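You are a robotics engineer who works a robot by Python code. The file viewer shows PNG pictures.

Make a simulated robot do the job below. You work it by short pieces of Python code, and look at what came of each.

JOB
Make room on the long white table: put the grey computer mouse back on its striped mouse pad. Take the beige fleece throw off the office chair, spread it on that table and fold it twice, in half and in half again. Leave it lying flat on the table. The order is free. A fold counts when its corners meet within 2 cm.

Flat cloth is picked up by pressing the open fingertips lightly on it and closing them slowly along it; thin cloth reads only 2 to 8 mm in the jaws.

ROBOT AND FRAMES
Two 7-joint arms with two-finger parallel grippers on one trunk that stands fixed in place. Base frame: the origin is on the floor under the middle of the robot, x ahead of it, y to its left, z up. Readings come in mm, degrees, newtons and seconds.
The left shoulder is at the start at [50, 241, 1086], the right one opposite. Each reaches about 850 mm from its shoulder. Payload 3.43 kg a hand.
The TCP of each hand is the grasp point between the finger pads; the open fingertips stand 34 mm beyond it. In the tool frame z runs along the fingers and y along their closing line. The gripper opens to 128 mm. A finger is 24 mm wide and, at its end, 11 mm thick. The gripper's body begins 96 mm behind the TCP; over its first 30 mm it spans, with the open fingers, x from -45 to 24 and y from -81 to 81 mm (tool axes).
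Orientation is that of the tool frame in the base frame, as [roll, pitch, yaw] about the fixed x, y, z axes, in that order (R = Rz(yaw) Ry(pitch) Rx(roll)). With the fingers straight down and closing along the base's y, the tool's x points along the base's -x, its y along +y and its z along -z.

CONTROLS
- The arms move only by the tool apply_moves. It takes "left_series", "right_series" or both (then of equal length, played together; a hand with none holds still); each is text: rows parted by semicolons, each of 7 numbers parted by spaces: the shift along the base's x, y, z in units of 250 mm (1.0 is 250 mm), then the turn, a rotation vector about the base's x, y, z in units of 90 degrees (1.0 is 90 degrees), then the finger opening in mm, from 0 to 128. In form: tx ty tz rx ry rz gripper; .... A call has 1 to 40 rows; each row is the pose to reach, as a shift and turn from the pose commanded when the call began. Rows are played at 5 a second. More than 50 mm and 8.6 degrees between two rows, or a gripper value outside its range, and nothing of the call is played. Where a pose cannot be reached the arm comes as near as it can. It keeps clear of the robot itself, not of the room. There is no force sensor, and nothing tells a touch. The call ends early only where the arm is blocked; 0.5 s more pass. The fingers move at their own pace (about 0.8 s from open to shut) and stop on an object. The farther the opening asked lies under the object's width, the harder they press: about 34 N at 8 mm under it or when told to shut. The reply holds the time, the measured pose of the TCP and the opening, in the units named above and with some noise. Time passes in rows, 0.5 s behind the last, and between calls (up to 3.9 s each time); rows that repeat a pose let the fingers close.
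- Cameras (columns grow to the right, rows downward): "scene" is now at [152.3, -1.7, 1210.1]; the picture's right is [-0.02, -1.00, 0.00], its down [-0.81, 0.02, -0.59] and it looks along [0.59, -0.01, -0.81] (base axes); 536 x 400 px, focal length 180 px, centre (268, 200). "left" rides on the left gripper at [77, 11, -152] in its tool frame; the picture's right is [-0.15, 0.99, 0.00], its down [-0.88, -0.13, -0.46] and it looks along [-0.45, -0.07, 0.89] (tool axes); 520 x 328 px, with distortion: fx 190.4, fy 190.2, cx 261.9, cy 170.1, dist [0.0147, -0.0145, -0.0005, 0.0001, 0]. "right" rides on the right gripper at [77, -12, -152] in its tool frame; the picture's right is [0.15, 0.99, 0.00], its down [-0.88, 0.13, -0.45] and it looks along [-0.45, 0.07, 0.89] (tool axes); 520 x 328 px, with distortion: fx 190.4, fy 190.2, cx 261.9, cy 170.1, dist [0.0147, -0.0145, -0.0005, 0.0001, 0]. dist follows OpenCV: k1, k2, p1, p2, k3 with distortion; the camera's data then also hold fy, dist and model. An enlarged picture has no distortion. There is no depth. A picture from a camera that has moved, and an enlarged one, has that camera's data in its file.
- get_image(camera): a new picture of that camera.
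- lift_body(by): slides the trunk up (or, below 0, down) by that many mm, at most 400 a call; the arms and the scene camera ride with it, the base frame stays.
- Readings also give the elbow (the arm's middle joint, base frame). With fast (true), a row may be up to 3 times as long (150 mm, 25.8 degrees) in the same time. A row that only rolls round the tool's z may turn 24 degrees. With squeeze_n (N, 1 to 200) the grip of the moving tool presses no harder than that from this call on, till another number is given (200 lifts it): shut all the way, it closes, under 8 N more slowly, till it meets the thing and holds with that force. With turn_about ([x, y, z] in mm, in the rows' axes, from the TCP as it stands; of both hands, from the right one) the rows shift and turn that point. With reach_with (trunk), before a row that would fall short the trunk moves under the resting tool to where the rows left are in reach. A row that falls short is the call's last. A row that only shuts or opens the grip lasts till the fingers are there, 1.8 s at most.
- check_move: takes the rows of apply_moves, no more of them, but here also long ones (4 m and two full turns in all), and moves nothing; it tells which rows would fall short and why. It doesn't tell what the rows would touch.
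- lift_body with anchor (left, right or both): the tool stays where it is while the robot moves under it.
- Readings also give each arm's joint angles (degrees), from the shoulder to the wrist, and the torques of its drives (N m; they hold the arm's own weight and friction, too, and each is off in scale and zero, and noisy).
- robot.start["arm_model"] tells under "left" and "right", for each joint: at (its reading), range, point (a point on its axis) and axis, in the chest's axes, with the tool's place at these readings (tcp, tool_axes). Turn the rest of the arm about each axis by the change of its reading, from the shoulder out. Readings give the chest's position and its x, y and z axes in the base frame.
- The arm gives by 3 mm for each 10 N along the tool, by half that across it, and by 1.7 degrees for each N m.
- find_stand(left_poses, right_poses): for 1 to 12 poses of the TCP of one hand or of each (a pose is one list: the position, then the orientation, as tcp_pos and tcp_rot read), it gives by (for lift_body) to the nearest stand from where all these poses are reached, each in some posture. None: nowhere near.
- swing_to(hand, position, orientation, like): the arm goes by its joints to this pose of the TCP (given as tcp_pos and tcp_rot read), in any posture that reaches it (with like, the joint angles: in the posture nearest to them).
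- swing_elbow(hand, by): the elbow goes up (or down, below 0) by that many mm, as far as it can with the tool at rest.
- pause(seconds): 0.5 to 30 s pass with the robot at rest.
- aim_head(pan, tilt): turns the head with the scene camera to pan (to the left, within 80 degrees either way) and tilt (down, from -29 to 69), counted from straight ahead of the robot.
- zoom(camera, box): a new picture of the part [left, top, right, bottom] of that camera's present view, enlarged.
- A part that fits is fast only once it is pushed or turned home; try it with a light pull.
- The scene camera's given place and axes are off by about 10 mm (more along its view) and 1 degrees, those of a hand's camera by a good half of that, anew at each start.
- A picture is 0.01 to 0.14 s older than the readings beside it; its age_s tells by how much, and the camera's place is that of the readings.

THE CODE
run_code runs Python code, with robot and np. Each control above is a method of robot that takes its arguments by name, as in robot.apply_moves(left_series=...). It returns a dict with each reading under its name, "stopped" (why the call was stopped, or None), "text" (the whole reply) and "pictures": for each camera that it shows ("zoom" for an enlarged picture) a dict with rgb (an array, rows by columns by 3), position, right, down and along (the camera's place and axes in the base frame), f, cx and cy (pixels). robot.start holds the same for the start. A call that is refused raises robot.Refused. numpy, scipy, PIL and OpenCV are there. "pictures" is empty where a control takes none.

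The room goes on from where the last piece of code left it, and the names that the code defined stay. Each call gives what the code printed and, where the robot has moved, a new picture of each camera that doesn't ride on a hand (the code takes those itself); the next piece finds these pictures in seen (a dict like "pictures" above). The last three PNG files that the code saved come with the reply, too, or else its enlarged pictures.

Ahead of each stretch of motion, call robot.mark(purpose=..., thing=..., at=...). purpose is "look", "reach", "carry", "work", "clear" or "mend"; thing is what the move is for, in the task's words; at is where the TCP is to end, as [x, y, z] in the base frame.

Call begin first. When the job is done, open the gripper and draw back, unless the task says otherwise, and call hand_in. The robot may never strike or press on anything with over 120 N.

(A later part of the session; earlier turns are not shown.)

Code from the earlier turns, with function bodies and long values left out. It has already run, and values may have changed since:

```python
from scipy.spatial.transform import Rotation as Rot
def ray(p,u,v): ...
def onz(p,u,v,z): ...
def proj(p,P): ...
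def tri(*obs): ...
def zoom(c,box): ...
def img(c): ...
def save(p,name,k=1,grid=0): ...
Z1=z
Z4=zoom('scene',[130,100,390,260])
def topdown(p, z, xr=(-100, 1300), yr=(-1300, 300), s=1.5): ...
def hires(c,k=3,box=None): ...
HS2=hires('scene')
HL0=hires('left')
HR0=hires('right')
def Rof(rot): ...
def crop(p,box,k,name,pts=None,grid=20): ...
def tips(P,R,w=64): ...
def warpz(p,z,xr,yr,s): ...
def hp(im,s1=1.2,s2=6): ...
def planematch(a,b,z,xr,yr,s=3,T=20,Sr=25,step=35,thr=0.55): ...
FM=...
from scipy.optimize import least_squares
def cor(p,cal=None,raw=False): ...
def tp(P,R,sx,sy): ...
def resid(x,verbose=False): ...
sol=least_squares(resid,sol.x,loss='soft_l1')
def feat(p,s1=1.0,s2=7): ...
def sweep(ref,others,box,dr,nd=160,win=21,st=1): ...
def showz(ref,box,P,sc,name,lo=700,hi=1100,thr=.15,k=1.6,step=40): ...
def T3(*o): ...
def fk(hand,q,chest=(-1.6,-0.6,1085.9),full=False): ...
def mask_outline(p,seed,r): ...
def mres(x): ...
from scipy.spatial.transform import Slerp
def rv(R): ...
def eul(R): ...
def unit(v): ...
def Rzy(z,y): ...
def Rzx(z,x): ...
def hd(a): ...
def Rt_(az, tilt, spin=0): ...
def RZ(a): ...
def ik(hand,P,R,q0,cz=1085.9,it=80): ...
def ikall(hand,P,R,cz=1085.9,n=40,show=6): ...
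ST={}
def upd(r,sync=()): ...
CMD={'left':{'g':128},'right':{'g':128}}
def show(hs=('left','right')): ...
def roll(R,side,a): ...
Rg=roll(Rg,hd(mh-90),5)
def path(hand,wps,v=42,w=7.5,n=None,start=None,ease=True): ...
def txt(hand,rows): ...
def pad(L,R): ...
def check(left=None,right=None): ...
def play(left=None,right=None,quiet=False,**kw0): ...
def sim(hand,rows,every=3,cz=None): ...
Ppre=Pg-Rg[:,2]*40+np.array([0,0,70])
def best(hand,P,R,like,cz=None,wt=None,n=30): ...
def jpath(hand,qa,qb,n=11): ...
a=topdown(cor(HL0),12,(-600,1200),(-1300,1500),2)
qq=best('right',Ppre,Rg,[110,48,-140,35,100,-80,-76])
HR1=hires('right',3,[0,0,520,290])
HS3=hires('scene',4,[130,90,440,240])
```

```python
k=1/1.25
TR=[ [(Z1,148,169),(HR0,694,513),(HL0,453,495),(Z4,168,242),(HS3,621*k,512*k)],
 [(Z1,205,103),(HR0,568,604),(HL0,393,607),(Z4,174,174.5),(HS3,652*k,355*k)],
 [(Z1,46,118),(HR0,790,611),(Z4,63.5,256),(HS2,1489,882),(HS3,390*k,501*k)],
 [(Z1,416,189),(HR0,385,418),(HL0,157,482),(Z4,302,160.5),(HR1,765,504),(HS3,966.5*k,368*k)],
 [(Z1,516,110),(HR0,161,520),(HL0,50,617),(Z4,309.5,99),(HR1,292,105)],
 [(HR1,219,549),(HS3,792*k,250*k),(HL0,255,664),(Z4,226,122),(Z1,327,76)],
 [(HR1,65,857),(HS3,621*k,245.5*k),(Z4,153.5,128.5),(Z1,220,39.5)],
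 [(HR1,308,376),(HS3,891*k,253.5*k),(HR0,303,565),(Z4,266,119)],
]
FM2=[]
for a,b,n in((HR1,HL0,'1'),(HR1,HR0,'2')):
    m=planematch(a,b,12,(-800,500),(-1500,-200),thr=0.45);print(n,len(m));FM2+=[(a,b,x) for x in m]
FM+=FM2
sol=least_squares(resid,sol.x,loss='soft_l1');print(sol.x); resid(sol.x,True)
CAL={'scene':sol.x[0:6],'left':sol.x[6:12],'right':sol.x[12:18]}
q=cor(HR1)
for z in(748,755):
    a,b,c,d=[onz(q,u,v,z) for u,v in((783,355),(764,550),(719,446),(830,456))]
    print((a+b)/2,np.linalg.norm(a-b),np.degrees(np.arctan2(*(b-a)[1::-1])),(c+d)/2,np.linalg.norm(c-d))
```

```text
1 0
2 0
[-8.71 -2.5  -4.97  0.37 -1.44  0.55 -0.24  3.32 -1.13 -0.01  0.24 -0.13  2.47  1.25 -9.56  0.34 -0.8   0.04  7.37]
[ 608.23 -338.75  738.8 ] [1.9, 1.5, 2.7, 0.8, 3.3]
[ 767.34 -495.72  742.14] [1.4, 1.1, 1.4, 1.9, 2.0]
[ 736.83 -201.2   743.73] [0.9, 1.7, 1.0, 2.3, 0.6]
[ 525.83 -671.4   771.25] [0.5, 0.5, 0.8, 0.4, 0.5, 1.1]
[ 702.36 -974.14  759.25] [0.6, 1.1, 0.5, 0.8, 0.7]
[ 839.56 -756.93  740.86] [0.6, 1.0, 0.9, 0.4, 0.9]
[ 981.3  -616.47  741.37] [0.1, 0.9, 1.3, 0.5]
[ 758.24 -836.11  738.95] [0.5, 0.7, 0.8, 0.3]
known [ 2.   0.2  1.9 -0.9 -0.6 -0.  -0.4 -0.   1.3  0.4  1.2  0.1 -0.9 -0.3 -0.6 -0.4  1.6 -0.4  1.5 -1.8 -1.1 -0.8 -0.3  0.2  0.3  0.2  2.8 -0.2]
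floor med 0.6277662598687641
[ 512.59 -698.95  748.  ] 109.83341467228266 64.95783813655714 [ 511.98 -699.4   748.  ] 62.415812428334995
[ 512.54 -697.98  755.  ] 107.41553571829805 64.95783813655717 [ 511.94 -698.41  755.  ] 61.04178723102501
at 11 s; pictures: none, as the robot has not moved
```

```python
def lowest(P,R,w):
    return min((P+R@np.array([sx*12,sy*(w/2+t),34]))[2] for sx in(-1,1) for sy in(-1,1) for t in(0,7))
mh=65
Rg=roll(Rt_(mh+180,27),hd(mh-90),7)
mc=np.array([512,-699,750.])
Pg=mc+hd(mh+180)*1-34*Rg[:,2];Pg[2]+=741.5-lowest(Pg,Rg,78);print(Pg,Pg+34*Rg[:,2],Rg[:,2])
padc=(np.array([767.3,-495.7])+[736.8,-201.2])/2;print(padc)
Rp=RZ(85)@Rg;Pp=np.r_[padc+[-5,8],753.5]+RZ(85)@(Pg-mc)
for P,R in((Pg,Rg),(Pp,Rp)):
    W=P-236*R[:,2]
    print([round(np.linalg.norm(W-[48.4,-241.7,c])) for c in(1086,1040,1000)])
rows2=path('right',[(Pg-Rg[:,2]*40+[0,0,10],Rg,80),(Pg,Rg,80),(Pg+[0,0,70],Rg,50),(Pp+[0,0,70],Rp,50),(Pp,Rp,50)]);sim('right',rows2);check(right=rows2)
```

```text
[ 514.75 -684.36  782.58] [ 511.58 -699.91  752.51] [-0.09 -0.46 -0.88]
[ 752.05 -348.45]
[600, 594, 592]
[589, 584, 582]
0 [ 518. -662.  864.] [ 103.   48. -131.   38.   92.  -80.  -72.] 0.0 0.0 [ 266. -460. 1122.]
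3 [ 515. -684.  821.] [  96.   48. -130.   34.   93.  -73.  -75.] 0.1 0.0 [ 267. -462. 1097.]
6 [ 536. -651.  854.] [ 107.   54. -132.   53.   87.  -71.  -79.] 0.0 0.0 [ 240. -482. 1131.]
9 [ 600. -548.  855.] [ 108.   47. -130.   61.   85.  -67.  -84.] 0.0 0.0 [ 263. -459. 1140.]
12 [ 666. -444.  856.] [ 104.   36. -125.   56.   88.  -63.  -94.] 0.0 0.0 [ 304. -411. 1136.]
15 [ 724. -351.  856.] [  98.   25. -119.   44.   93.  -58. -115.] 0.0 0.0 [ 335. -357. 1118.]
18 [ 733. -336.  801.] [  91.   24. -117.   40.   95.  -51. -128.] 0.0 0.0 [ 339. -351. 1083.]
19 [ 733. -336.  786.] [  90.   23. -117.   38.   95.  -50. -128.] 0.0 0.0 [ 340. -348. 1075.]
check 20 : every row is in reach
at 11 s; pictures: scene
```

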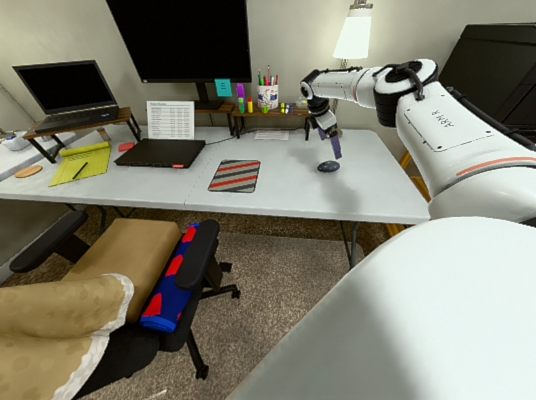

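```python
Rg=roll(Rt_(mh+180,24),hd(mh-90),6.3)
Pg=mc+hd(mh+180)*1-34*Rg[:,2];Pg[2]+=741.5-lowest(Pg,Rg,78);print(Pg,Pg+34*Rg[:,2],np.linalg.norm(Pg-236*Rg[:,2]-[48.4,-241.7,1086]))
robot.mark(purpose="reach",thing="grey computer mouse",at=Pg.round().tolist())
rows=path('right',[(Pg-Rg[:,2]*25+[0,0,20],Rg,82),(Pg,Rg,78)],v=25)
r=check(right=rows)
if 'every row' in r['text']:
    play(right=rows)
    r=play(right=[(Pg,Rg,0)]*3,squeeze_n=18)
    R2=img('right');R2['cam']='right';save(R2,'a.png',2,50)
    z=zoom('scene',[290,120,370,185]);save(z,'b.png',1.5)
```

```text
[ 514.33 -685.93  782.27] [ 511.58 -699.91  751.4 ] 603.2027763123006
check 6 : every row is in reach
right [ 513.5 -685.4  781.3] [-173.5  -23.9 -117.7] w 78.1 q [  88.   47. -122.   27.   94.  -71.  -80.] el [ 276. -456. 1068.]
chest 1085.6 t 13.6
right [ 513.5 -685.5  781.3] [-173.5  -23.9 -117.7] w 61.5 q [  88.   47. -122.   27.   94.  -71.  -80.] el [ 276. -456. 1068.]
chest 1085.6 t 15.1
at 15 s; pictures: scene, a.png, b.png
```

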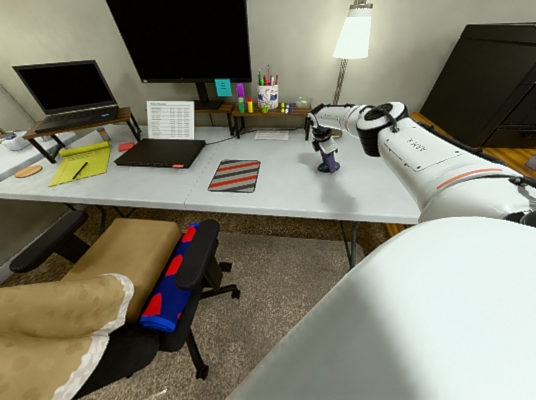

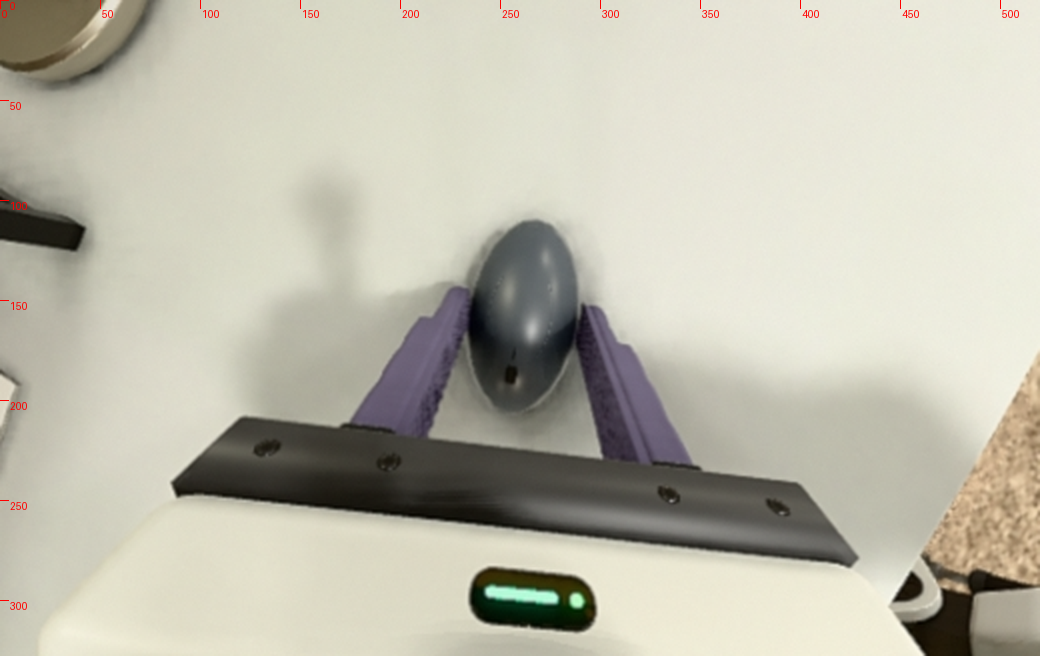

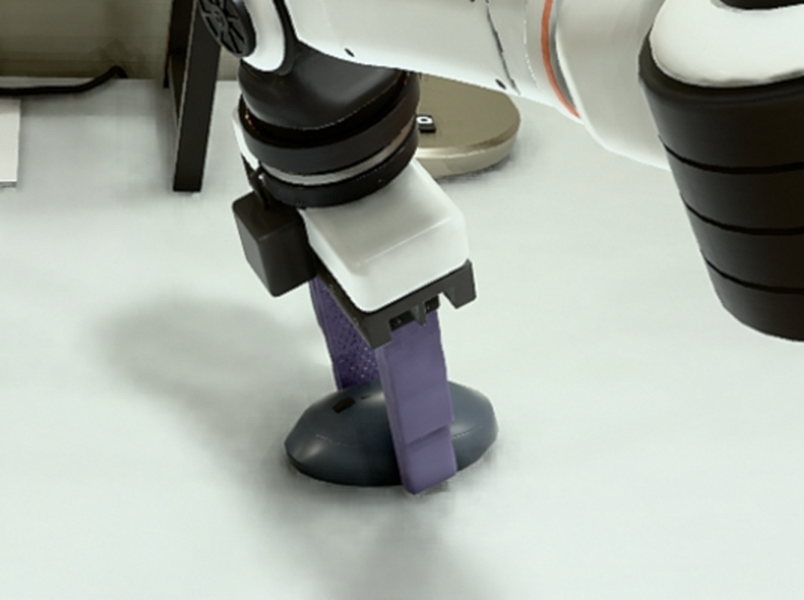

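```python
Rp=RZ(85)@Rg;Pp=np.r_[padc+[-3,10],753.5]+RZ(85)@(Pg-mc)
print(np.linalg.norm(Pp-236*Rp[:,2]-[48.4,-241.7,1086]))
robot.mark(purpose="carry",thing="grey computer mouse",at=Pp.round().tolist())
rows=path('right',[(Pg+[0,3,45],Rg,0),((Pg+Pp)/2+[-5,0,70],RZ(45)@Rg,0),(Pp+[0,0,30],Rp,0)],v=36,w=7)
r=check(right=rows)
if 'every row' in r['text']:
    play(right=rows)
    R3=img('right');R3['cam']='right';save(R3,'a.png',2,50)
    z=zoom('scene',[190,130,280,200]);save(z,'b.png',1.5)
```

```text
602.6727353632829
check 16 : every row is in reach
right [ 735.5 -334.6  815. ] [-173.2  -23.8  -33.1] w 0.1 q [  89.   21. -107.   32.   92.  -58. -134.] el [ 342. -339. 1076.]
chest 1085.6 t 18.9
at 19 s; pictures: scene, a.png, b.png
```

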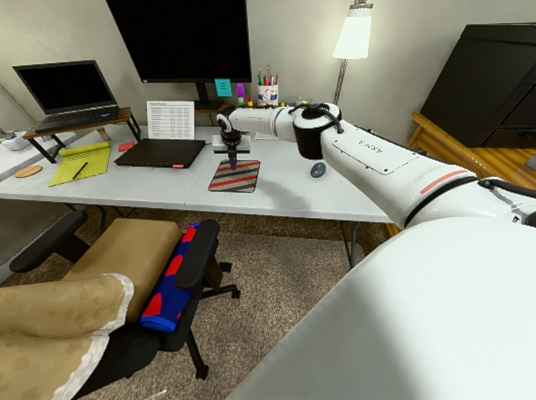

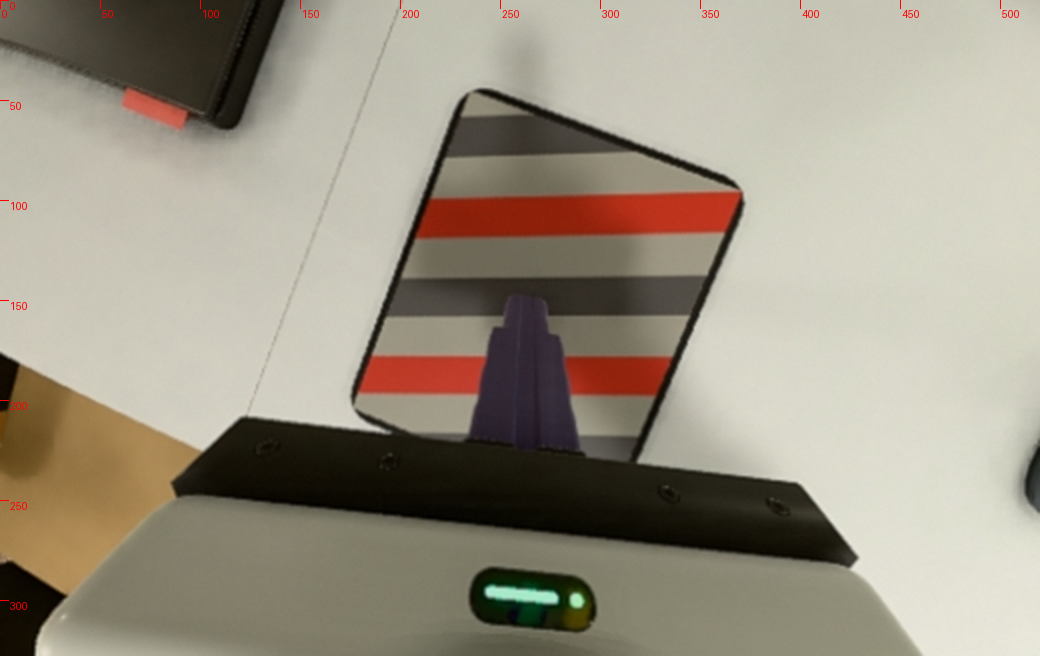

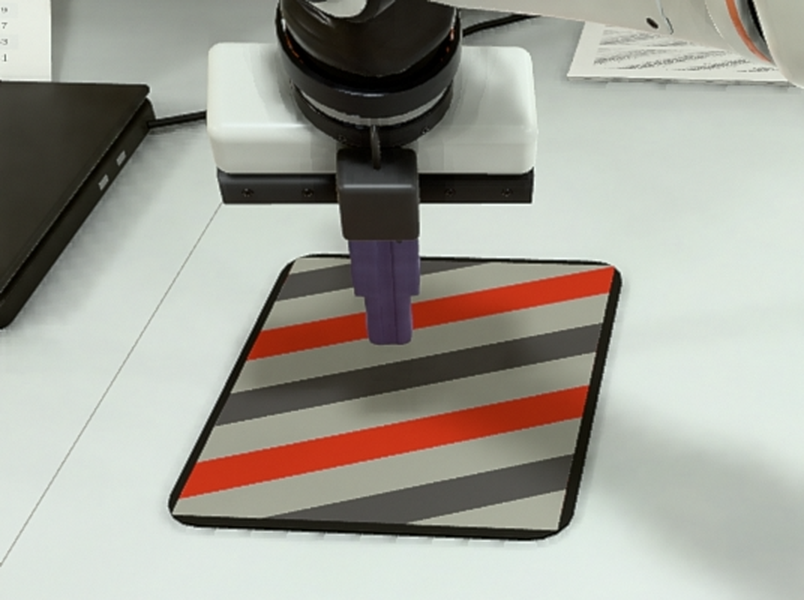

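```python
M3=zoom('scene',[290,150,350,195]);M3['cam']='scene';save(M3,'a.png',2,50)
M4=zoom('left',[30,120,130,183]);M4['cam']='left';save(M4,'b.png',2,50)
```

```text
at 19 s; pictures: a.png, b.png
```

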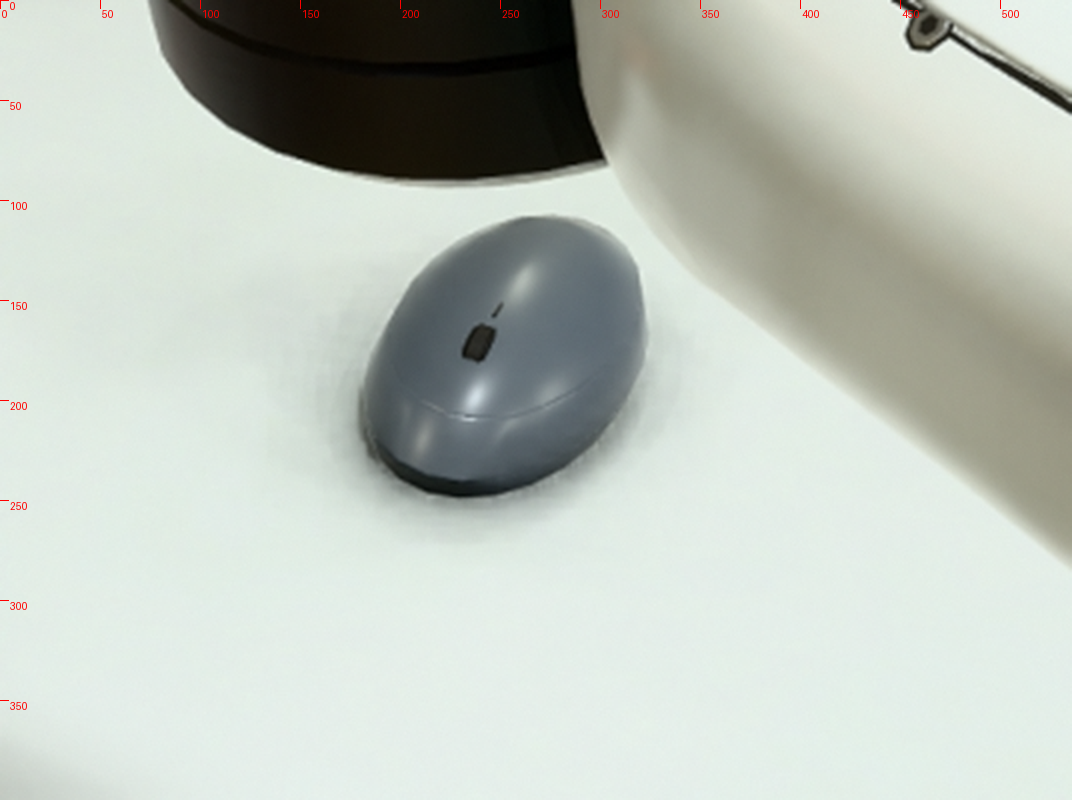

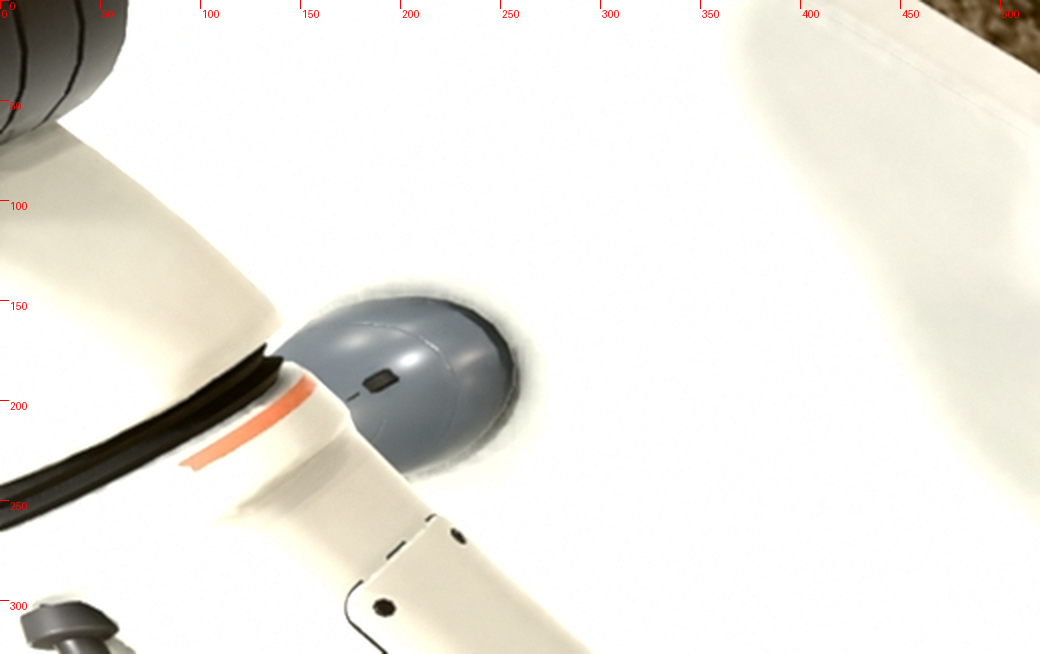

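```python
wh=T3((M3,239.5,171),(M4,190,190));print(wh, T3((M3,248.5,155),(M4,176.5,198.5)))
hh=np.degrees(np.arctan2(*(onz(cor(M3),239.5,171,772)-onz(cor(M3),248.5,155,774))[1::-1]));print(hh)
hh2=np.degrees(np.arctan2(*(onz(cor(M4),190,190,772)-onz(cor(M4),176.5,198.5,774))[1::-1]));print(hh2)
mh=(hh+hh2)/2;mc=np.r_[wh[0][:2],750]-hd(mh)*30.5;print(mc)
Rg=Rt_(mh+180,15);Pg=mc-34*Rg[:,2];Pg[2]=740+34*np.cos(np.radians(15))+12*np.sin(np.radians(15))
print(np.linalg.norm(Pg-236*Rg[:,2]-[48.4,-241.7,1086]))
Ppre=Pg-Rg[:,2]*30+[0,0,35]
rows=path('right',[((CMD['right']['P']+Ppre)/2+[0,0,25],Slerp([0,1],Rot.from_matrix([CMD['right']['R'],Rg]))(.5).as_matrix(),60),(Ppre,Rg,84)]);r=check(right=rows)
```

```text
(array([ 515.11, -610.31,  775.26]), [0.0, 0.0]) (array([ 519.45, -621.85,  777.14]), [0.2, 0.2])
110.50690215141745
110.45719292155083
[ 525.78 -638.88  750.  ]
567.3751008533613
check 11 : every row is in reach
at 19 s; pictures: scene
```

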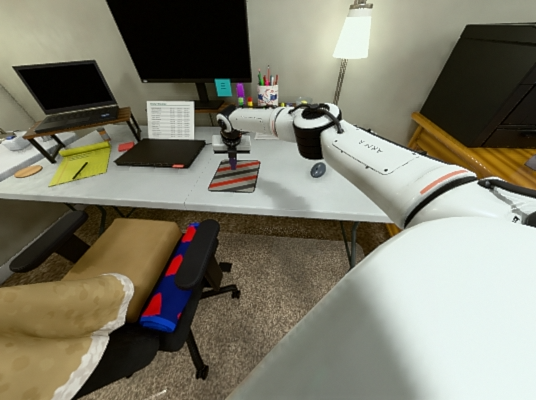

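```python
tl=20
Rg=Rt_(mh+180,tl);Pg=mc-34*Rg[:,2];Pg[2]=740+34*np.cos(np.radians(tl))+12*np.sin(np.radians(tl))
Ppre=Pg-Rg[:,2]*25+[0,0,35]
robot.mark(purpose="mend",thing="grey computer mouse",at=Pg.round().tolist())
rows=path('right',[((CMD['right']['P']+Ppre)/2+[0,0,20],Slerp([0,1],Rot.from_matrix([CMD['right']['R'],Rg]))(.5).as_matrix(),60),(Ppre,Rg,84)])
play(right=rows)
R4=zoom('right',[200,90,330,210]);R4['cam']='right';save(R4,'a.png',2,50)
M5=zoom('scene',[290,140,350,190]);M5['cam']='scene';save(M5,'b.png',2,50)
```

```text
right [ 517.1 -618.1  833.3] [-179.9  -20.2  -69.4] w 83.8 q [ 106.   64. -121.   66.   84.  -70. -107.] el [ 200. -515. 1118.]
chest 1087.3 t 22.3
at 22 s; pictures: scene, a.png, b.png
```

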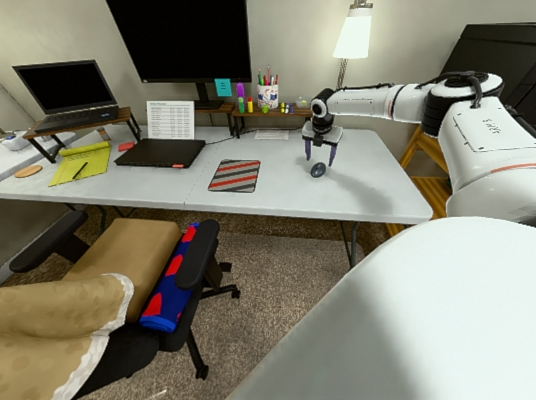

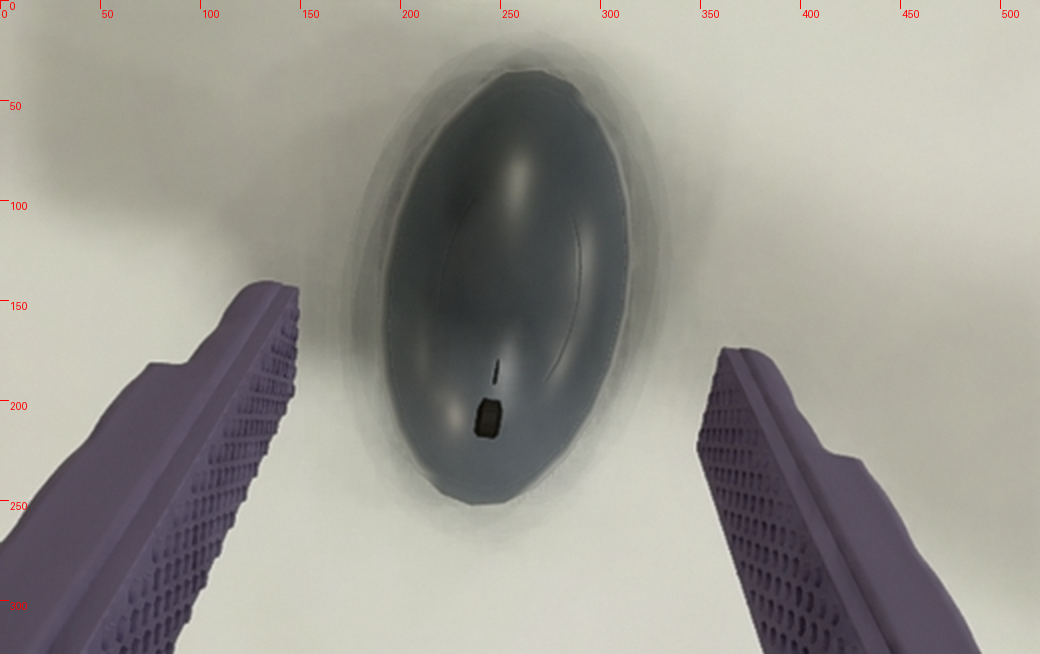

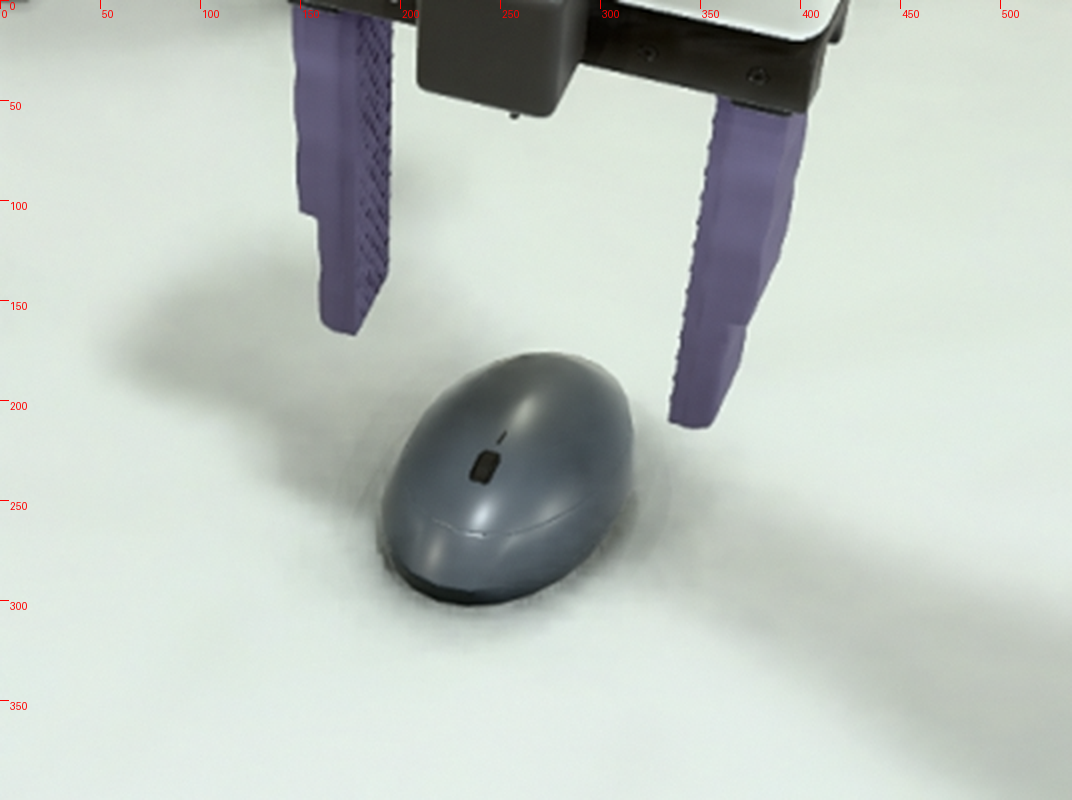

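```python
q=cor(R4)
for z in(745,752):
    a,b,c,d=[onz(q,u,v,z) for u,v in((265,35),(242.5,252),(192.5,136),(314,148))]
    print((a+b)/2,np.linalg.norm(a-b),np.degrees(np.arctan2(*(b-a)[1::-1])),(c+d)/2,np.linalg.norm(c-d))
print(T3((R4,244,209),(M5,242.5,233.5)),T3((R4,248,185.5),(M5,251,218.5)))
s=ST['right']
for sx,sy,uv in((-1,-1,(178,167.5)),(1,-1,(194,137)),(-1,1,(335,210.5))):
    P=s['P']+s['R']@np.array([sx*11.3,sy*41.7,34]);print(proj(cor(M5),P),uv,P)
```

```text
[ 527.48 -644.45  745.  ] 110.7394677778834 112.47172870040133 [ 528.41 -646.27  745.  ] 62.564982896405056
[ 527.66 -644.2   752.  ] 107.85615090276887 112.47172870040129 [ 528.57 -645.97  752.  ] 60.935982192353535
(array([ 518.27, -615.55,  770.86]), [0.2, 0.2]) (array([ 521.99, -626.27,  773.79]), [0.1, 0.1])
[181.82 169.28] (178, 167.5) [ 556.58 -604.45  797.56]
[197.89 137.99] (194, 137) [ 564.04 -624.3   805.36]
[334.79 210.88] (335, 210.5) [ 478.53 -633.84  797.42]
at 22 s; pictures: none, as the robot has not moved
```

```python
mh=112.5;mc=np.array([528,-645.5,750.])
Rg=Rt_(mh+180,tl);Pg=mc+hd(mh+180)*3-34*Rg[:,2];Pg[2]=739+34*np.cos(np.radians(tl))+12*np.sin(np.radians(tl))
print(Pg,ST['right']['tq'])
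rows=path('right',[(Pg+[-2,4,14],Rg,82),(Pg,Rg,80)],v=18)
play(right=rows);print(ST['right']['P']-Pg,ST['right']['tq'])
M6=zoom('scene',[295,150,345,187]);M6['cam']='scene';save(M6,'b.png',2,50)
```

```text
[ 524.7  -637.53  775.05] [13.19 -3.29  6.04 -1.17 -0.47  0.3  -0.02]
right [ 525.  -637.6  775.6] [180.  -19.8 -67.7] w 84.9 q [  95.   61. -120.   57.   87.  -62. -112.] el [ 215. -506. 1089.]
chest 1087.2 t 24.1
[ 0.3  -0.07  0.55] [11.36 -1.18  4.61 -2.37 -0.34 -0.02 -0.06]
at 24 s; pictures: scene, b.png
```

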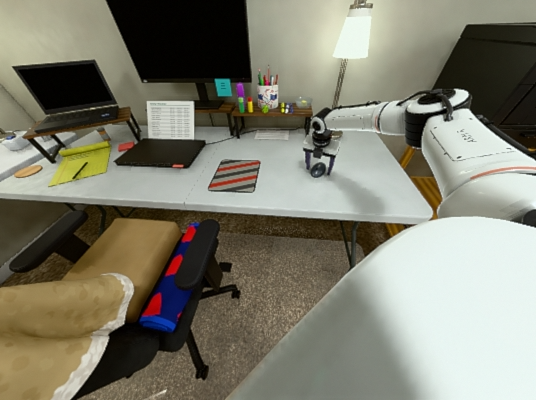

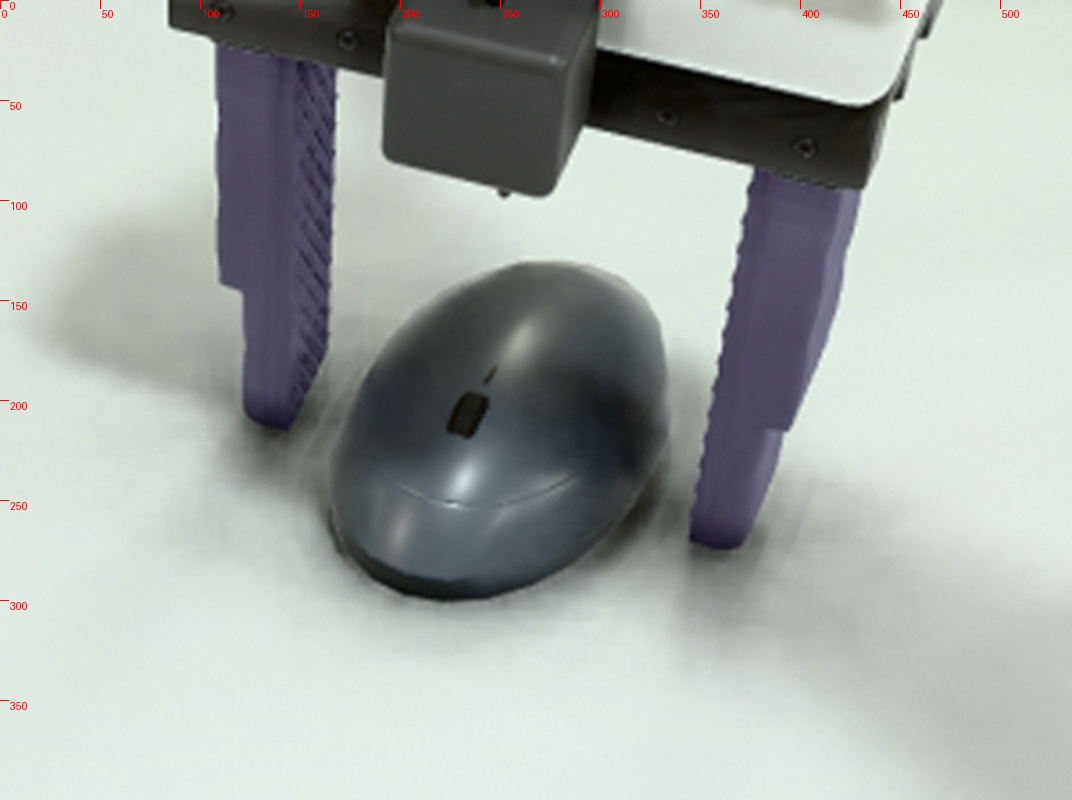

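```python
_path=path
def path(hand,wps,**kw):
    rows=_path(hand,wps,**kw);g0=(kw.get('start') or (0,0,CMD[hand]['g']))[2];gl=rows[-1][2];out=[]
    for i,(P,R,g) in enumerate(rows):
        if abs(g-gl)<4 and abs(gl-g0)>0.01 : g0=gl
        elif abs(g-g0)>=4: g0=g
        out.append((P,R,round(g0,1)))
    return out
Pg2=Pg+[0,0,0.8]
play(right=[(Pg2,Rg,0)]*3,squeeze_n=12)
robot.mark(purpose="carry",thing="grey computer mouse",at=[735,-340,780])
play(right=path('right',[(Pg2+[2,4,16],Rg,0)],v=8))
M6=zoom('scene',[295,150,345,187]);M6['cam']='scene';save(M6,'b.png',2,50)
```

```text
right [ 524.6 -638.   775.6] [179.9 -20.2 -67.5] w 63.2 q [  96.   62. -120.   58.   86.  -62. -112.] el [ 217. -506. 1088.]
chest 1087.3 t 26.6
right [ 526.  -633.7  792. ] [179.9 -20.2 -67.5] w 63.2 q [  98.   62. -119.   59.   86.  -64. -111.] el [ 213. -506. 1098.]
chest 1087.3 t 27.8
at 28 s; pictures: scene, b.png
```

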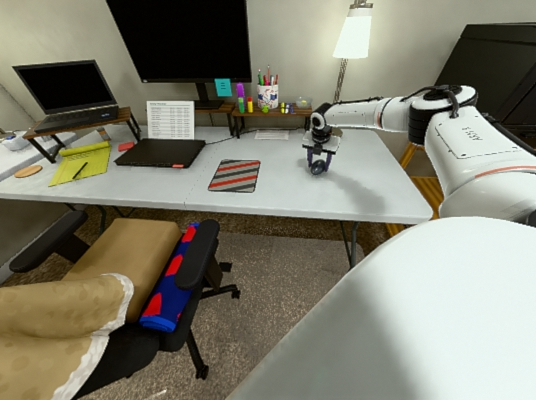

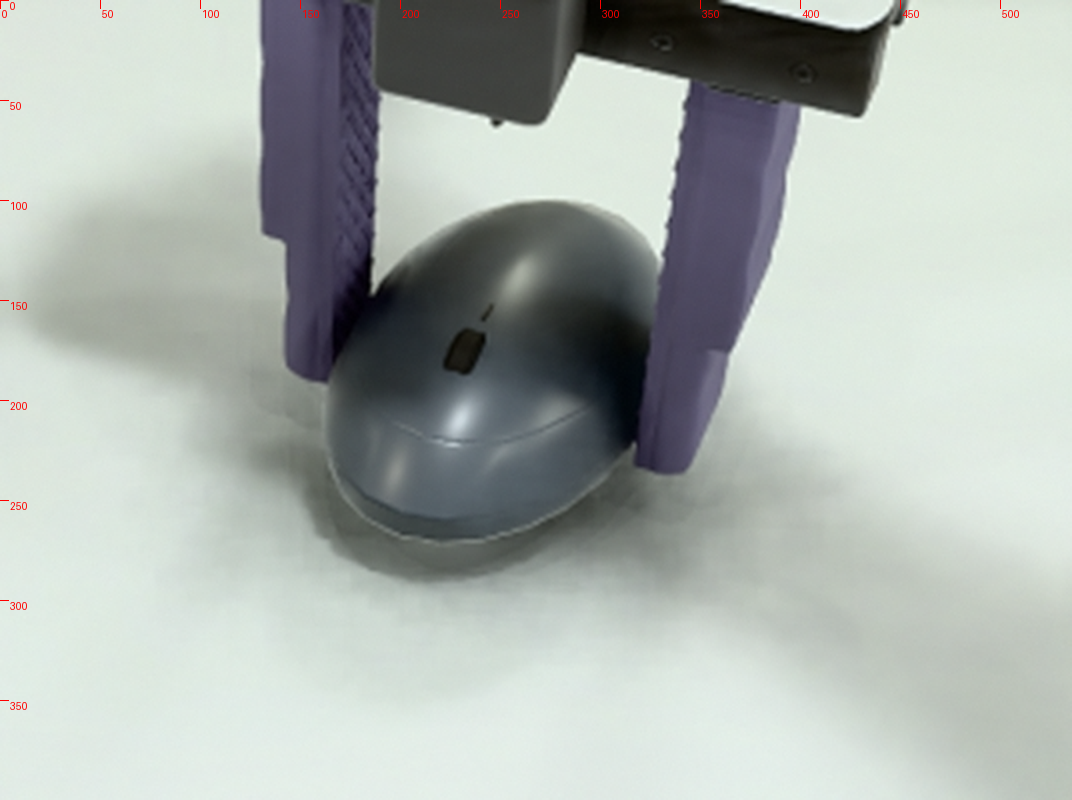

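```python
Rp=RZ(45)@Rg;mp=np.array([739,-336,750+3.8]);Pp=mp+RZ(45)@(Pg2-mc)
print(Pp,np.linalg.norm(Pp-236*Rp[:,2]-[48.4,-241.7,1087]))
robot.mark(purpose="carry",thing="grey computer mouse",at=Pp.round().tolist())
rows=path('right',[(Pp+[-25,-30,18],RZ(40)@Rg,0),(Pp+[0,0,10],Rp,0)],v=32,w=6)
rows+=path('right',[(Pp,Rp,0)],start=rows[-1],v=4,ease=False)
r=check(right=rows)
if 'every row' in r['text']:
    play(right=rows);print(ST['right']['P']-Pp,ST['right']['tq'])
    z=zoom('scene',[200,140,270,195]);save(z,'b.png',1.5)
```

```text
[ 731.03 -332.7   779.65] 616.9833044064163
check 16 : right hand would fall short: row 13, 14, 15, 16 (row 13: the arm is stretched; short by 3.0 mm and 0.0 degrees; the last pose is in reach with the trunk moved by -50.0 mm; with reach_with the robot looks for a place from which the rows are in reach)
at 28 s; pictures: scene
```

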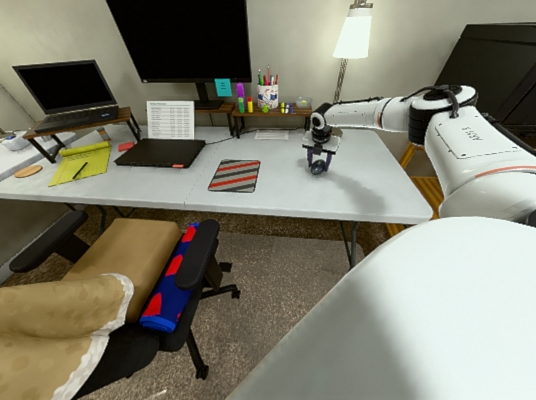

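```python
Rp=RZ(52)@Rg;mp=np.array([728,-326,750+3.8]);Pp=mp+RZ(52)@(Pg2-mc)
print(Pp,np.linalg.norm(Pp-236*Rp[:,2]-[48.4,-241.7,1087]))
robot.mark(purpose="carry",thing="grey computer mouse",at=Pp.round().tolist())
rows=path('right',[(Pp+[-25,-35,18],RZ(46)@Rg,0),(Pp+[0,0,10],Rp,0)],v=32,w=6)
rows+=path('right',[(Pp,Rp,0)],start=rows[-1],v=4,ease=False)
r=check(right=rows)
if 'every row' in r['text']:
    play(right=rows);print(ST['right']['P']-Pp,ST['right']['tq'])
    z=zoom('scene',[200,140,270,195]);save(z,'b.png',1.5)
```

```text
[ 719.69 -323.69  779.65] 602.678797890079
check 16 : every row is in reach
right [ 720.7 -323.2  779.4] [-179.8  -20.1  -15.7] w 63.2 q [  86.   20. -107.   30.   95.  -60. -152.] el [ 346. -329. 1059.]
chest 1087.2 t 31.3
[ 1.01  0.49 -0.25] [20.33  0.48  2.71 -1.55 -0.29  0.51  0.05]
at 31 s; pictures: scene, b.png
```

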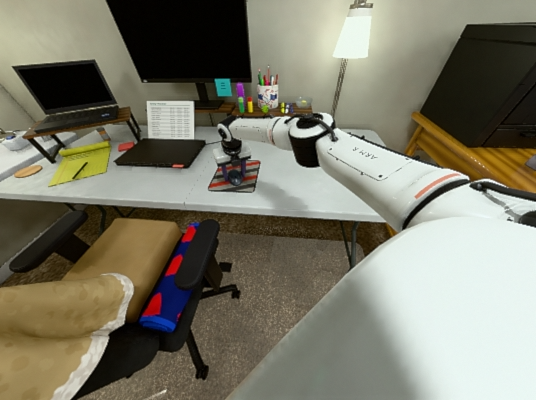

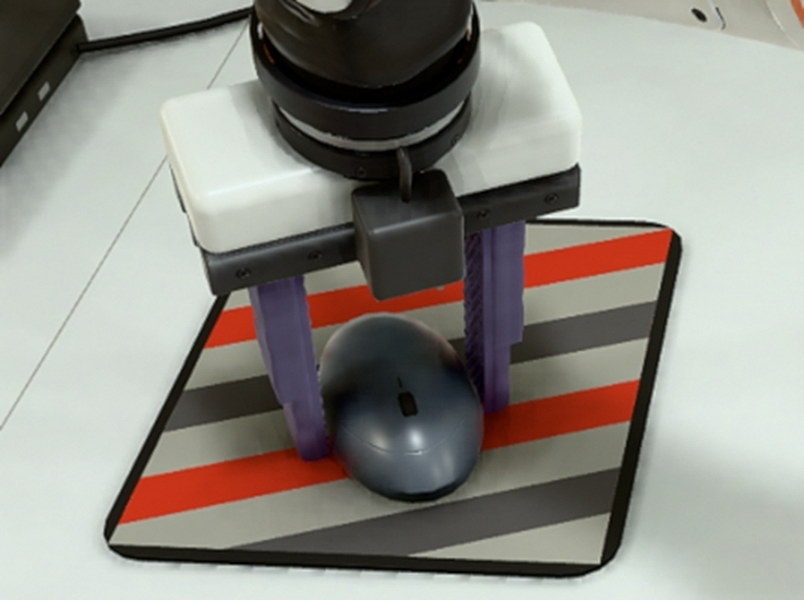

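```python
Pc=Pp+[-70,20,130]
robot.mark(purpose="clear",thing="grey computer mouse",at=Pc.round().tolist())
rows=[(Pp,Rp,86)]*2+path('right',[(Pp+[-14,4,45],Rp,86),(Pc,Rt_(-8,32),86)],start=(Pp,Rp,86),v=35)
r=check(right=rows)
if 'every row' in r['text']:
    play(right=rows,squeeze_n=200)
    z=zoom('scene',[200,140,270,195]);save(z,'b.png',1.5)
```

```text
check 8 : every row is in reach
right [ 649.8 -303.4  910.2] [179.8 -32.1  -7.9] w 86.0 q [ 109.   44. -116.   85.   79.  -58. -126.] el [ 274. -445. 1156.]
chest 1087.5 t 34.0
at 34 s; pictures: scene, b.png
```

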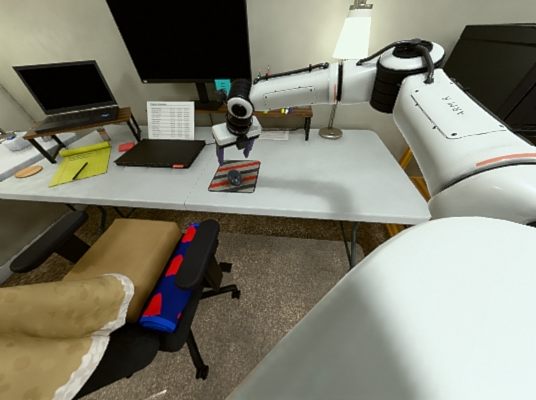

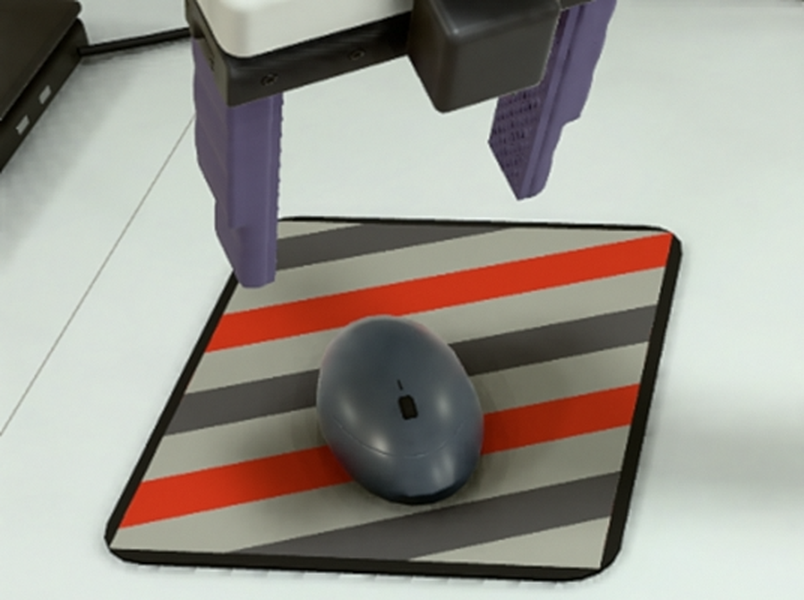

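```python
PL=np.array([150,640,900.]);RL=Rt_(-25,68)
print('left');ikall('left',PL,RL,ST['cz'],n=50)
rowsL=path('left',[([280,480,1230],Rt_(-100,10)@np.eye(3),128),(PL,RL,128)]);sim('left',rowsL,4)
PR=np.array([600,-90,1000.]);RR=Rt_(70,78)
print('right');ikall('right',PR,RR,ST['cz'],n=50)
rowsR=path('right',[(PR,RR,86)]);sim('right',rowsR);check(right=rowsR)
```

```text
left
   25 [  43.  122. -117.   74.   33.   87. -139.] elbow [ -62.  512. 1192.]
   22 [  25.  118. -115.   74. -133.  -93.   33.] elbow [ -14.  523. 1201.]
   15 [ -50.   38.   87.   74.  123. -100.   99.] elbow [-130.  447.  939.]
   13 [-47.  38.  89.  74. -60. 102. -80.] elbow [-122.  447.  929.]
   12 [  87.  135. -110.   74.  -12.   81. -109.] elbow [-159.  472. 1091.]
   5 [127. 142. -94.  74. -55.  98. -82.] elbow [-135.  448.  947.]
0 [ 413.  156. 1267.] [ 156.   12. -131.   55.  -28.  115. -144.] 0.0 0.0 [ 184.  290. 1363.]
4 [ 360.  304. 1260.] [ 170.   30. -147.   70.  -29.  115. -128.] 4.4 0.3 [ 113.  386. 1354.]
5 [ 347.  338. 1257.] [ 170.   35. -147.   71.  -33.  115. -123.] 20.9 0.9 [ 110.  409. 1341.]
6 [ 334.  369. 1253.] [ 170.   39. -147.   72.  -36.  115. -117.] 37.1 1.4 [ 108.  428. 1328.]
7 [ 322.  398. 1249.] [ 170.   43. -147.   72.  -39.  115. -112.] 52.7 2.1 [ 106.  444. 1315.]
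8 [ 309.  425. 1244.] [ 170.   47. -147.   71.  -43.  115. -106.] 67.5 2.8 [ 103.  458. 1303.]
9 [ 297.  449. 1239.] [ 170.   50. -147.   71.  -45.  115. -101.] 81.0 3.5 [ 101.  470. 1291.]
10 [ 286.  470. 1233.] [ 170.   52. -147.   70.  -48.  115.  -96.] 93.4 4.2 [  99.  479. 1280.]
11 [ 274.  489. 1227.] [ 170.   55. -147.   67.  -50.  115.  -93.] 104.0 4.1 [  97.  489. 1268.]
12 [ 263.  507. 1216.] [ 170.   59. -147.   64.  -50.  115.  -92.] 112.8 3.2 [  95.  500. 1253.]
13 [ 252.  525. 1202.] [ 170.   62. -147.   59.  -51.  115.  -91.] 120.4 2.2 [  92.  510. 1236.]
14 [ 241.  541. 1184.] [ 170.   66. -147.   55.  -52.  115.  -91.] 127.1 1.1 [  89.  519. 1219.]
15 [ 230.  558. 1162.] [ 170.   70. -147.   50.  -53.  115.  -92.] 132.8 0.1 [  85.  528. 1200.]
16 [ 220.  573. 1138.] [ 170.   74. -147.   44.  -54.  115.  -93.] 137.3 0.8 [  82.  535. 1181.]
17 [ 209.  587. 1110.] [ 170.   78. -147.   38.  -56.  115.  -96.] 140.4 1.5 [  78.  541. 1161.]
18 [ 199.  600. 1081.] [ 170.   82. -147.   31.  -57.  115.  -99.] 141.7 2.0 [  75.  546. 1140.]
19 [ 189.  611. 1048.] [ 170.   85. -147.   23.  -58.  115. -104.] 140.5 2.1 [  71.  549. 1119.]
20 [ 179.  621. 1014.] [ 170.   89. -147.   15.  -58.  115. -108.] 136.5 2.1 [  67.  550. 1099.]
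24 [150. 640. 900.] [123. 142. -96.  74. -51.  96. -84.] 0.0 0.0 [-143.  449.  960.]
right
   71 [ 73.  48. -71.  84. -38.  40. -67.] elbow [ 263. -459. 1027.]
   55 [ 49.  32. -28.  84. -76.  60. -49.] elbow [ 263. -398.  926.]
   44 [ 54.  38. -39.  84. 114. -53. 128.] elbow [ 261. -424.  953.]
   26 [ 44.   4.   7.  84.  72. -89. 130.] elbow [ 277. -267.  878.]
   12 [  48.  -10.   24.   84. -126.  103.  -57.] elbow [ 288. -196.  895.]
   7 [ 82.  49. -85.  84. 157. -36. 104.] elbow [ 264. -463. 1059.]
0 [ 648. -295.  913.] [ 109.   45. -115.   87.   79.  -56. -128.] 0.0 0.0 [ 268. -450. 1156.]
3 [ 636. -244.  935.] [ 108.   53. -112.   96.   78.  -41. -139.] 0.0 0.0 [ 242. -479. 1143.]
6 [ 624. -193.  956.] [ 104.   57. -108.   99.   92.  -26. -164.] 0.1 0.0 [ 230. -491. 1125.]
7 [ 620. -176.  963.] [  89.   58.  -90.  100.   90.  -30. -172.] 3.5 1.1 [ 229. -495. 1084.]
8 [ 616. -160.  971.] [  99.   58. -104.  102.   92.  -19. -172.] 4.9 5.4 [ 226. -495. 1112.]
9 [ 612. -143.  978.] [ 106.   57. -115.  104.   92.  -10. -172.] 9.0 9.3 [ 226. -493. 1131.]
12 [601. -96. 997.] [ 118.   39. -142.   86.   43.   39. -120.] 0.0 0.0 [ 276. -427. 1189.]
13 [ 600.  -90. 1000.] [ 116.   38. -141.   84.   43.   41. -120.] 0.0 0.0 [ 280. -424. 1186.]
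check 14 : right hand would fall short: row 9, 10, 11, 12, 13, 14 (row 9: joint 7 at its end (1 is at the shoulder); short by 20.0 mm and 8.0 degrees; another posture of the arm reaches the last pose; with reach_with the robot looks for a place from which the rows are in reach)
at 34 s; pictures: scene
```

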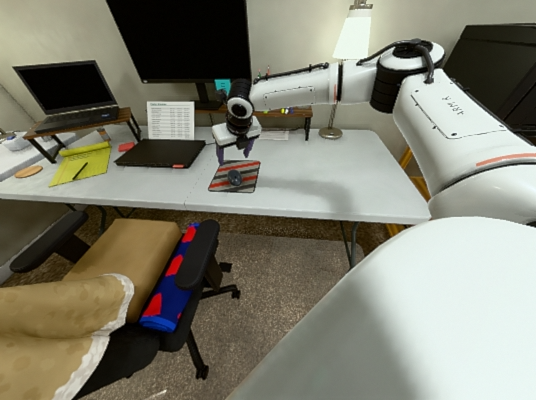

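```python
def camat(hand,P,R):
    sg=1 if hand=='left' else -1
    return dict(position=P+R@np.array([77,11.5*sg,-152]),right=R@unit([-.15*sg,.99,0]),down=R@unit([-.88,-.13*sg,-.46]),along=R@unit([-.45,-.07*sg,.89]),f=190.4,cx=262,cy=170)
pts=np.array([[285,363,542],[500,650,540],[350,370,1018],[510,550,1018],[600,650,800]])
for PL,RL in(((250,700,950),Rt_(10,62)),((230,720,900),Rt_(0,68)),((260,740,930),Rt_(-10,62))):
    PL=np.array(PL,float);print(PL,np.round(proj(camat('left',PL,RL),pts)).tolist());ikall('left',PL,RL,ST['cz'],n=50)
```

```text
[250. 700. 950.] [[421.0, 253.0], [301.0, 177.0], [803.0, -23.0], [397.0, -35.0], [304.0, 88.0]]
   29 [-36.  38.  88. 100.  88. -76. 143.] elbow [-87. 447. 900.]
   23 [ 147.   45.   92.  100.  100.   87. -140.] elbow [ 162.  472. 1261.]
   23 [139.  44.  93. 100. -75. -92.  42.] elbow [ 185.  471. 1244.]
   12 [  -9.  135.  -90.  100.   86.   69. -141.] elbow [  81.  473. 1291.]
   12 [-16. 135. -89. 100. -90. -74.  39.] elbow [ 106.  473. 1285.]
   11 [  26.  136.  -93.  100. -120.  -45.   48.] elbow [ -42.  471. 1275.]
[230. 720. 900.] [[431.0, 230.0], [294.0, 176.0], [713.0, -126.0], [364.0, -62.0], [287.0, 82.0]]
   29 [   1.  118.  -97.   81. -103.  -79.   38.] elbow [  45.  524. 1214.]
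   28 [-25.  38.  89.  81. -87.  87. -61.] elbow [-48. 447. 877.]
   27 [-23.  38.  89.  81.  91. -88. 119.] elbow [-43. 447. 874.]
   21 [  54.  125. -109.   81. -143.  -55.   54.] elbow [ -85.  507. 1177.]
   19 [ 145.   63.   95.   81.   97.   96. -143.] elbow [ 121.  525. 1189.]
   17 [140.  62.  96.  81. -80. -98.  37.] elbow [ 131.  525. 1183.]
[260. 740. 930.] [[413.0, 205.0], [286.0, 172.0], [640.0, -88.0], [347.0, -57.0], [271.0, 83.0]]
   30 [   4.  117.  -89.   64. -122.  -78.   54.] elbow [  40.  527. 1208.]
   30 [  13.  117.  -91.   64.   51.   74. -124.] elbow [  20.  527. 1205.]
   29 [  58.  118.  -97.   64.   11.   64. -105.] elbow [ -62.  523. 1154.]
   26 [-40.  55.  83.  64. -72.  86. -68.] elbow [-53. 507. 963.]
   25 [110. 122. -99.  64. -43.  71. -77.] elbow [ -91.  513. 1034.]
   22 [141. 125. -97.  64. 106. -87. 113.] elbow [-50. 506. 960.]
at 34 s; pictures: none, as the robot has not moved
```

```python
PR=np.array([590,-90,1000.]);RR=Rt_(70,78)
qq=best('right',PR,RR,[80,50,-80,84,-25,38,-75]);print(np.round(qq));jpath('right',ST['right']['q'],qq,7)
robot.mark(purpose="reach",thing="beige fleece throw",at=PR.tolist())
r=robot.aim_head(pan=25,tilt=35)
try:
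    r=robot.swing_to(hand='right',position=PR.tolist(),orientation=eul(RR).tolist(),like=qq.tolist())
    upd(r,('right',));show();print(r['stopped'])
    HR2=hires('right',3,[100,0,420,230]);save(HR2,'a.png',1.5,100)
except robot.Refused as e: print(e)
```

```text
[ 80.  51. -82.  87. -27.  35. -73.]
[ 648. -303.  909.] dev 0 z [ 0.52 -0.08 -0.85] el [ 273. -444. 1158.] wr [ 524. -285. 1109.]
[ 706. -272.  949.] dev 72 z [ 0.78  0.05 -0.63] el [ 275. -448. 1139.] wr [ 523. -284. 1097.]
[ 733. -229.  997.] dev 119 z [ 0.89  0.23 -0.38] el [ 275. -452. 1121.] wr [ 522. -284. 1086.]
[ 726. -180. 1037.] dev 135 z [ 0.88  0.45 -0.17] el [ 273. -456. 1103.] wr [ 520. -287. 1076.]
[ 692. -134. 1054.] dev 116 z [ 0.74  0.67 -0.05] el [ 269. -460. 1086.] wr [ 517. -292. 1067.]
[ 643. -101. 1042.] dev 68 z [ 0.54  0.84 -0.07] el [ 264. -464. 1069.] wr [ 514. -298. 1058.]
[ 590.  -90. 1000.] dev 0 z [ 0.33  0.92 -0.21] el [ 258. -469. 1053.] wr [ 511. -307. 1049.]
left [ 419.4  136.7 1267.7] [-180.     0.1 -179.7] w 127.9 q [ 155.    9. -131.   51.  -27.  115. -147.] el [ 190.  271. 1358.]
right [ 589.7  -88.8 1000.3] [-179.8  -77.8   69.5] w 86.0 q [ 82.  51. -84.  88. -26.  35. -73.] el [ 256. -472. 1056.]
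chest 1085.4 t 38.7
None
at 39 s; pictures: scene, a.png
```

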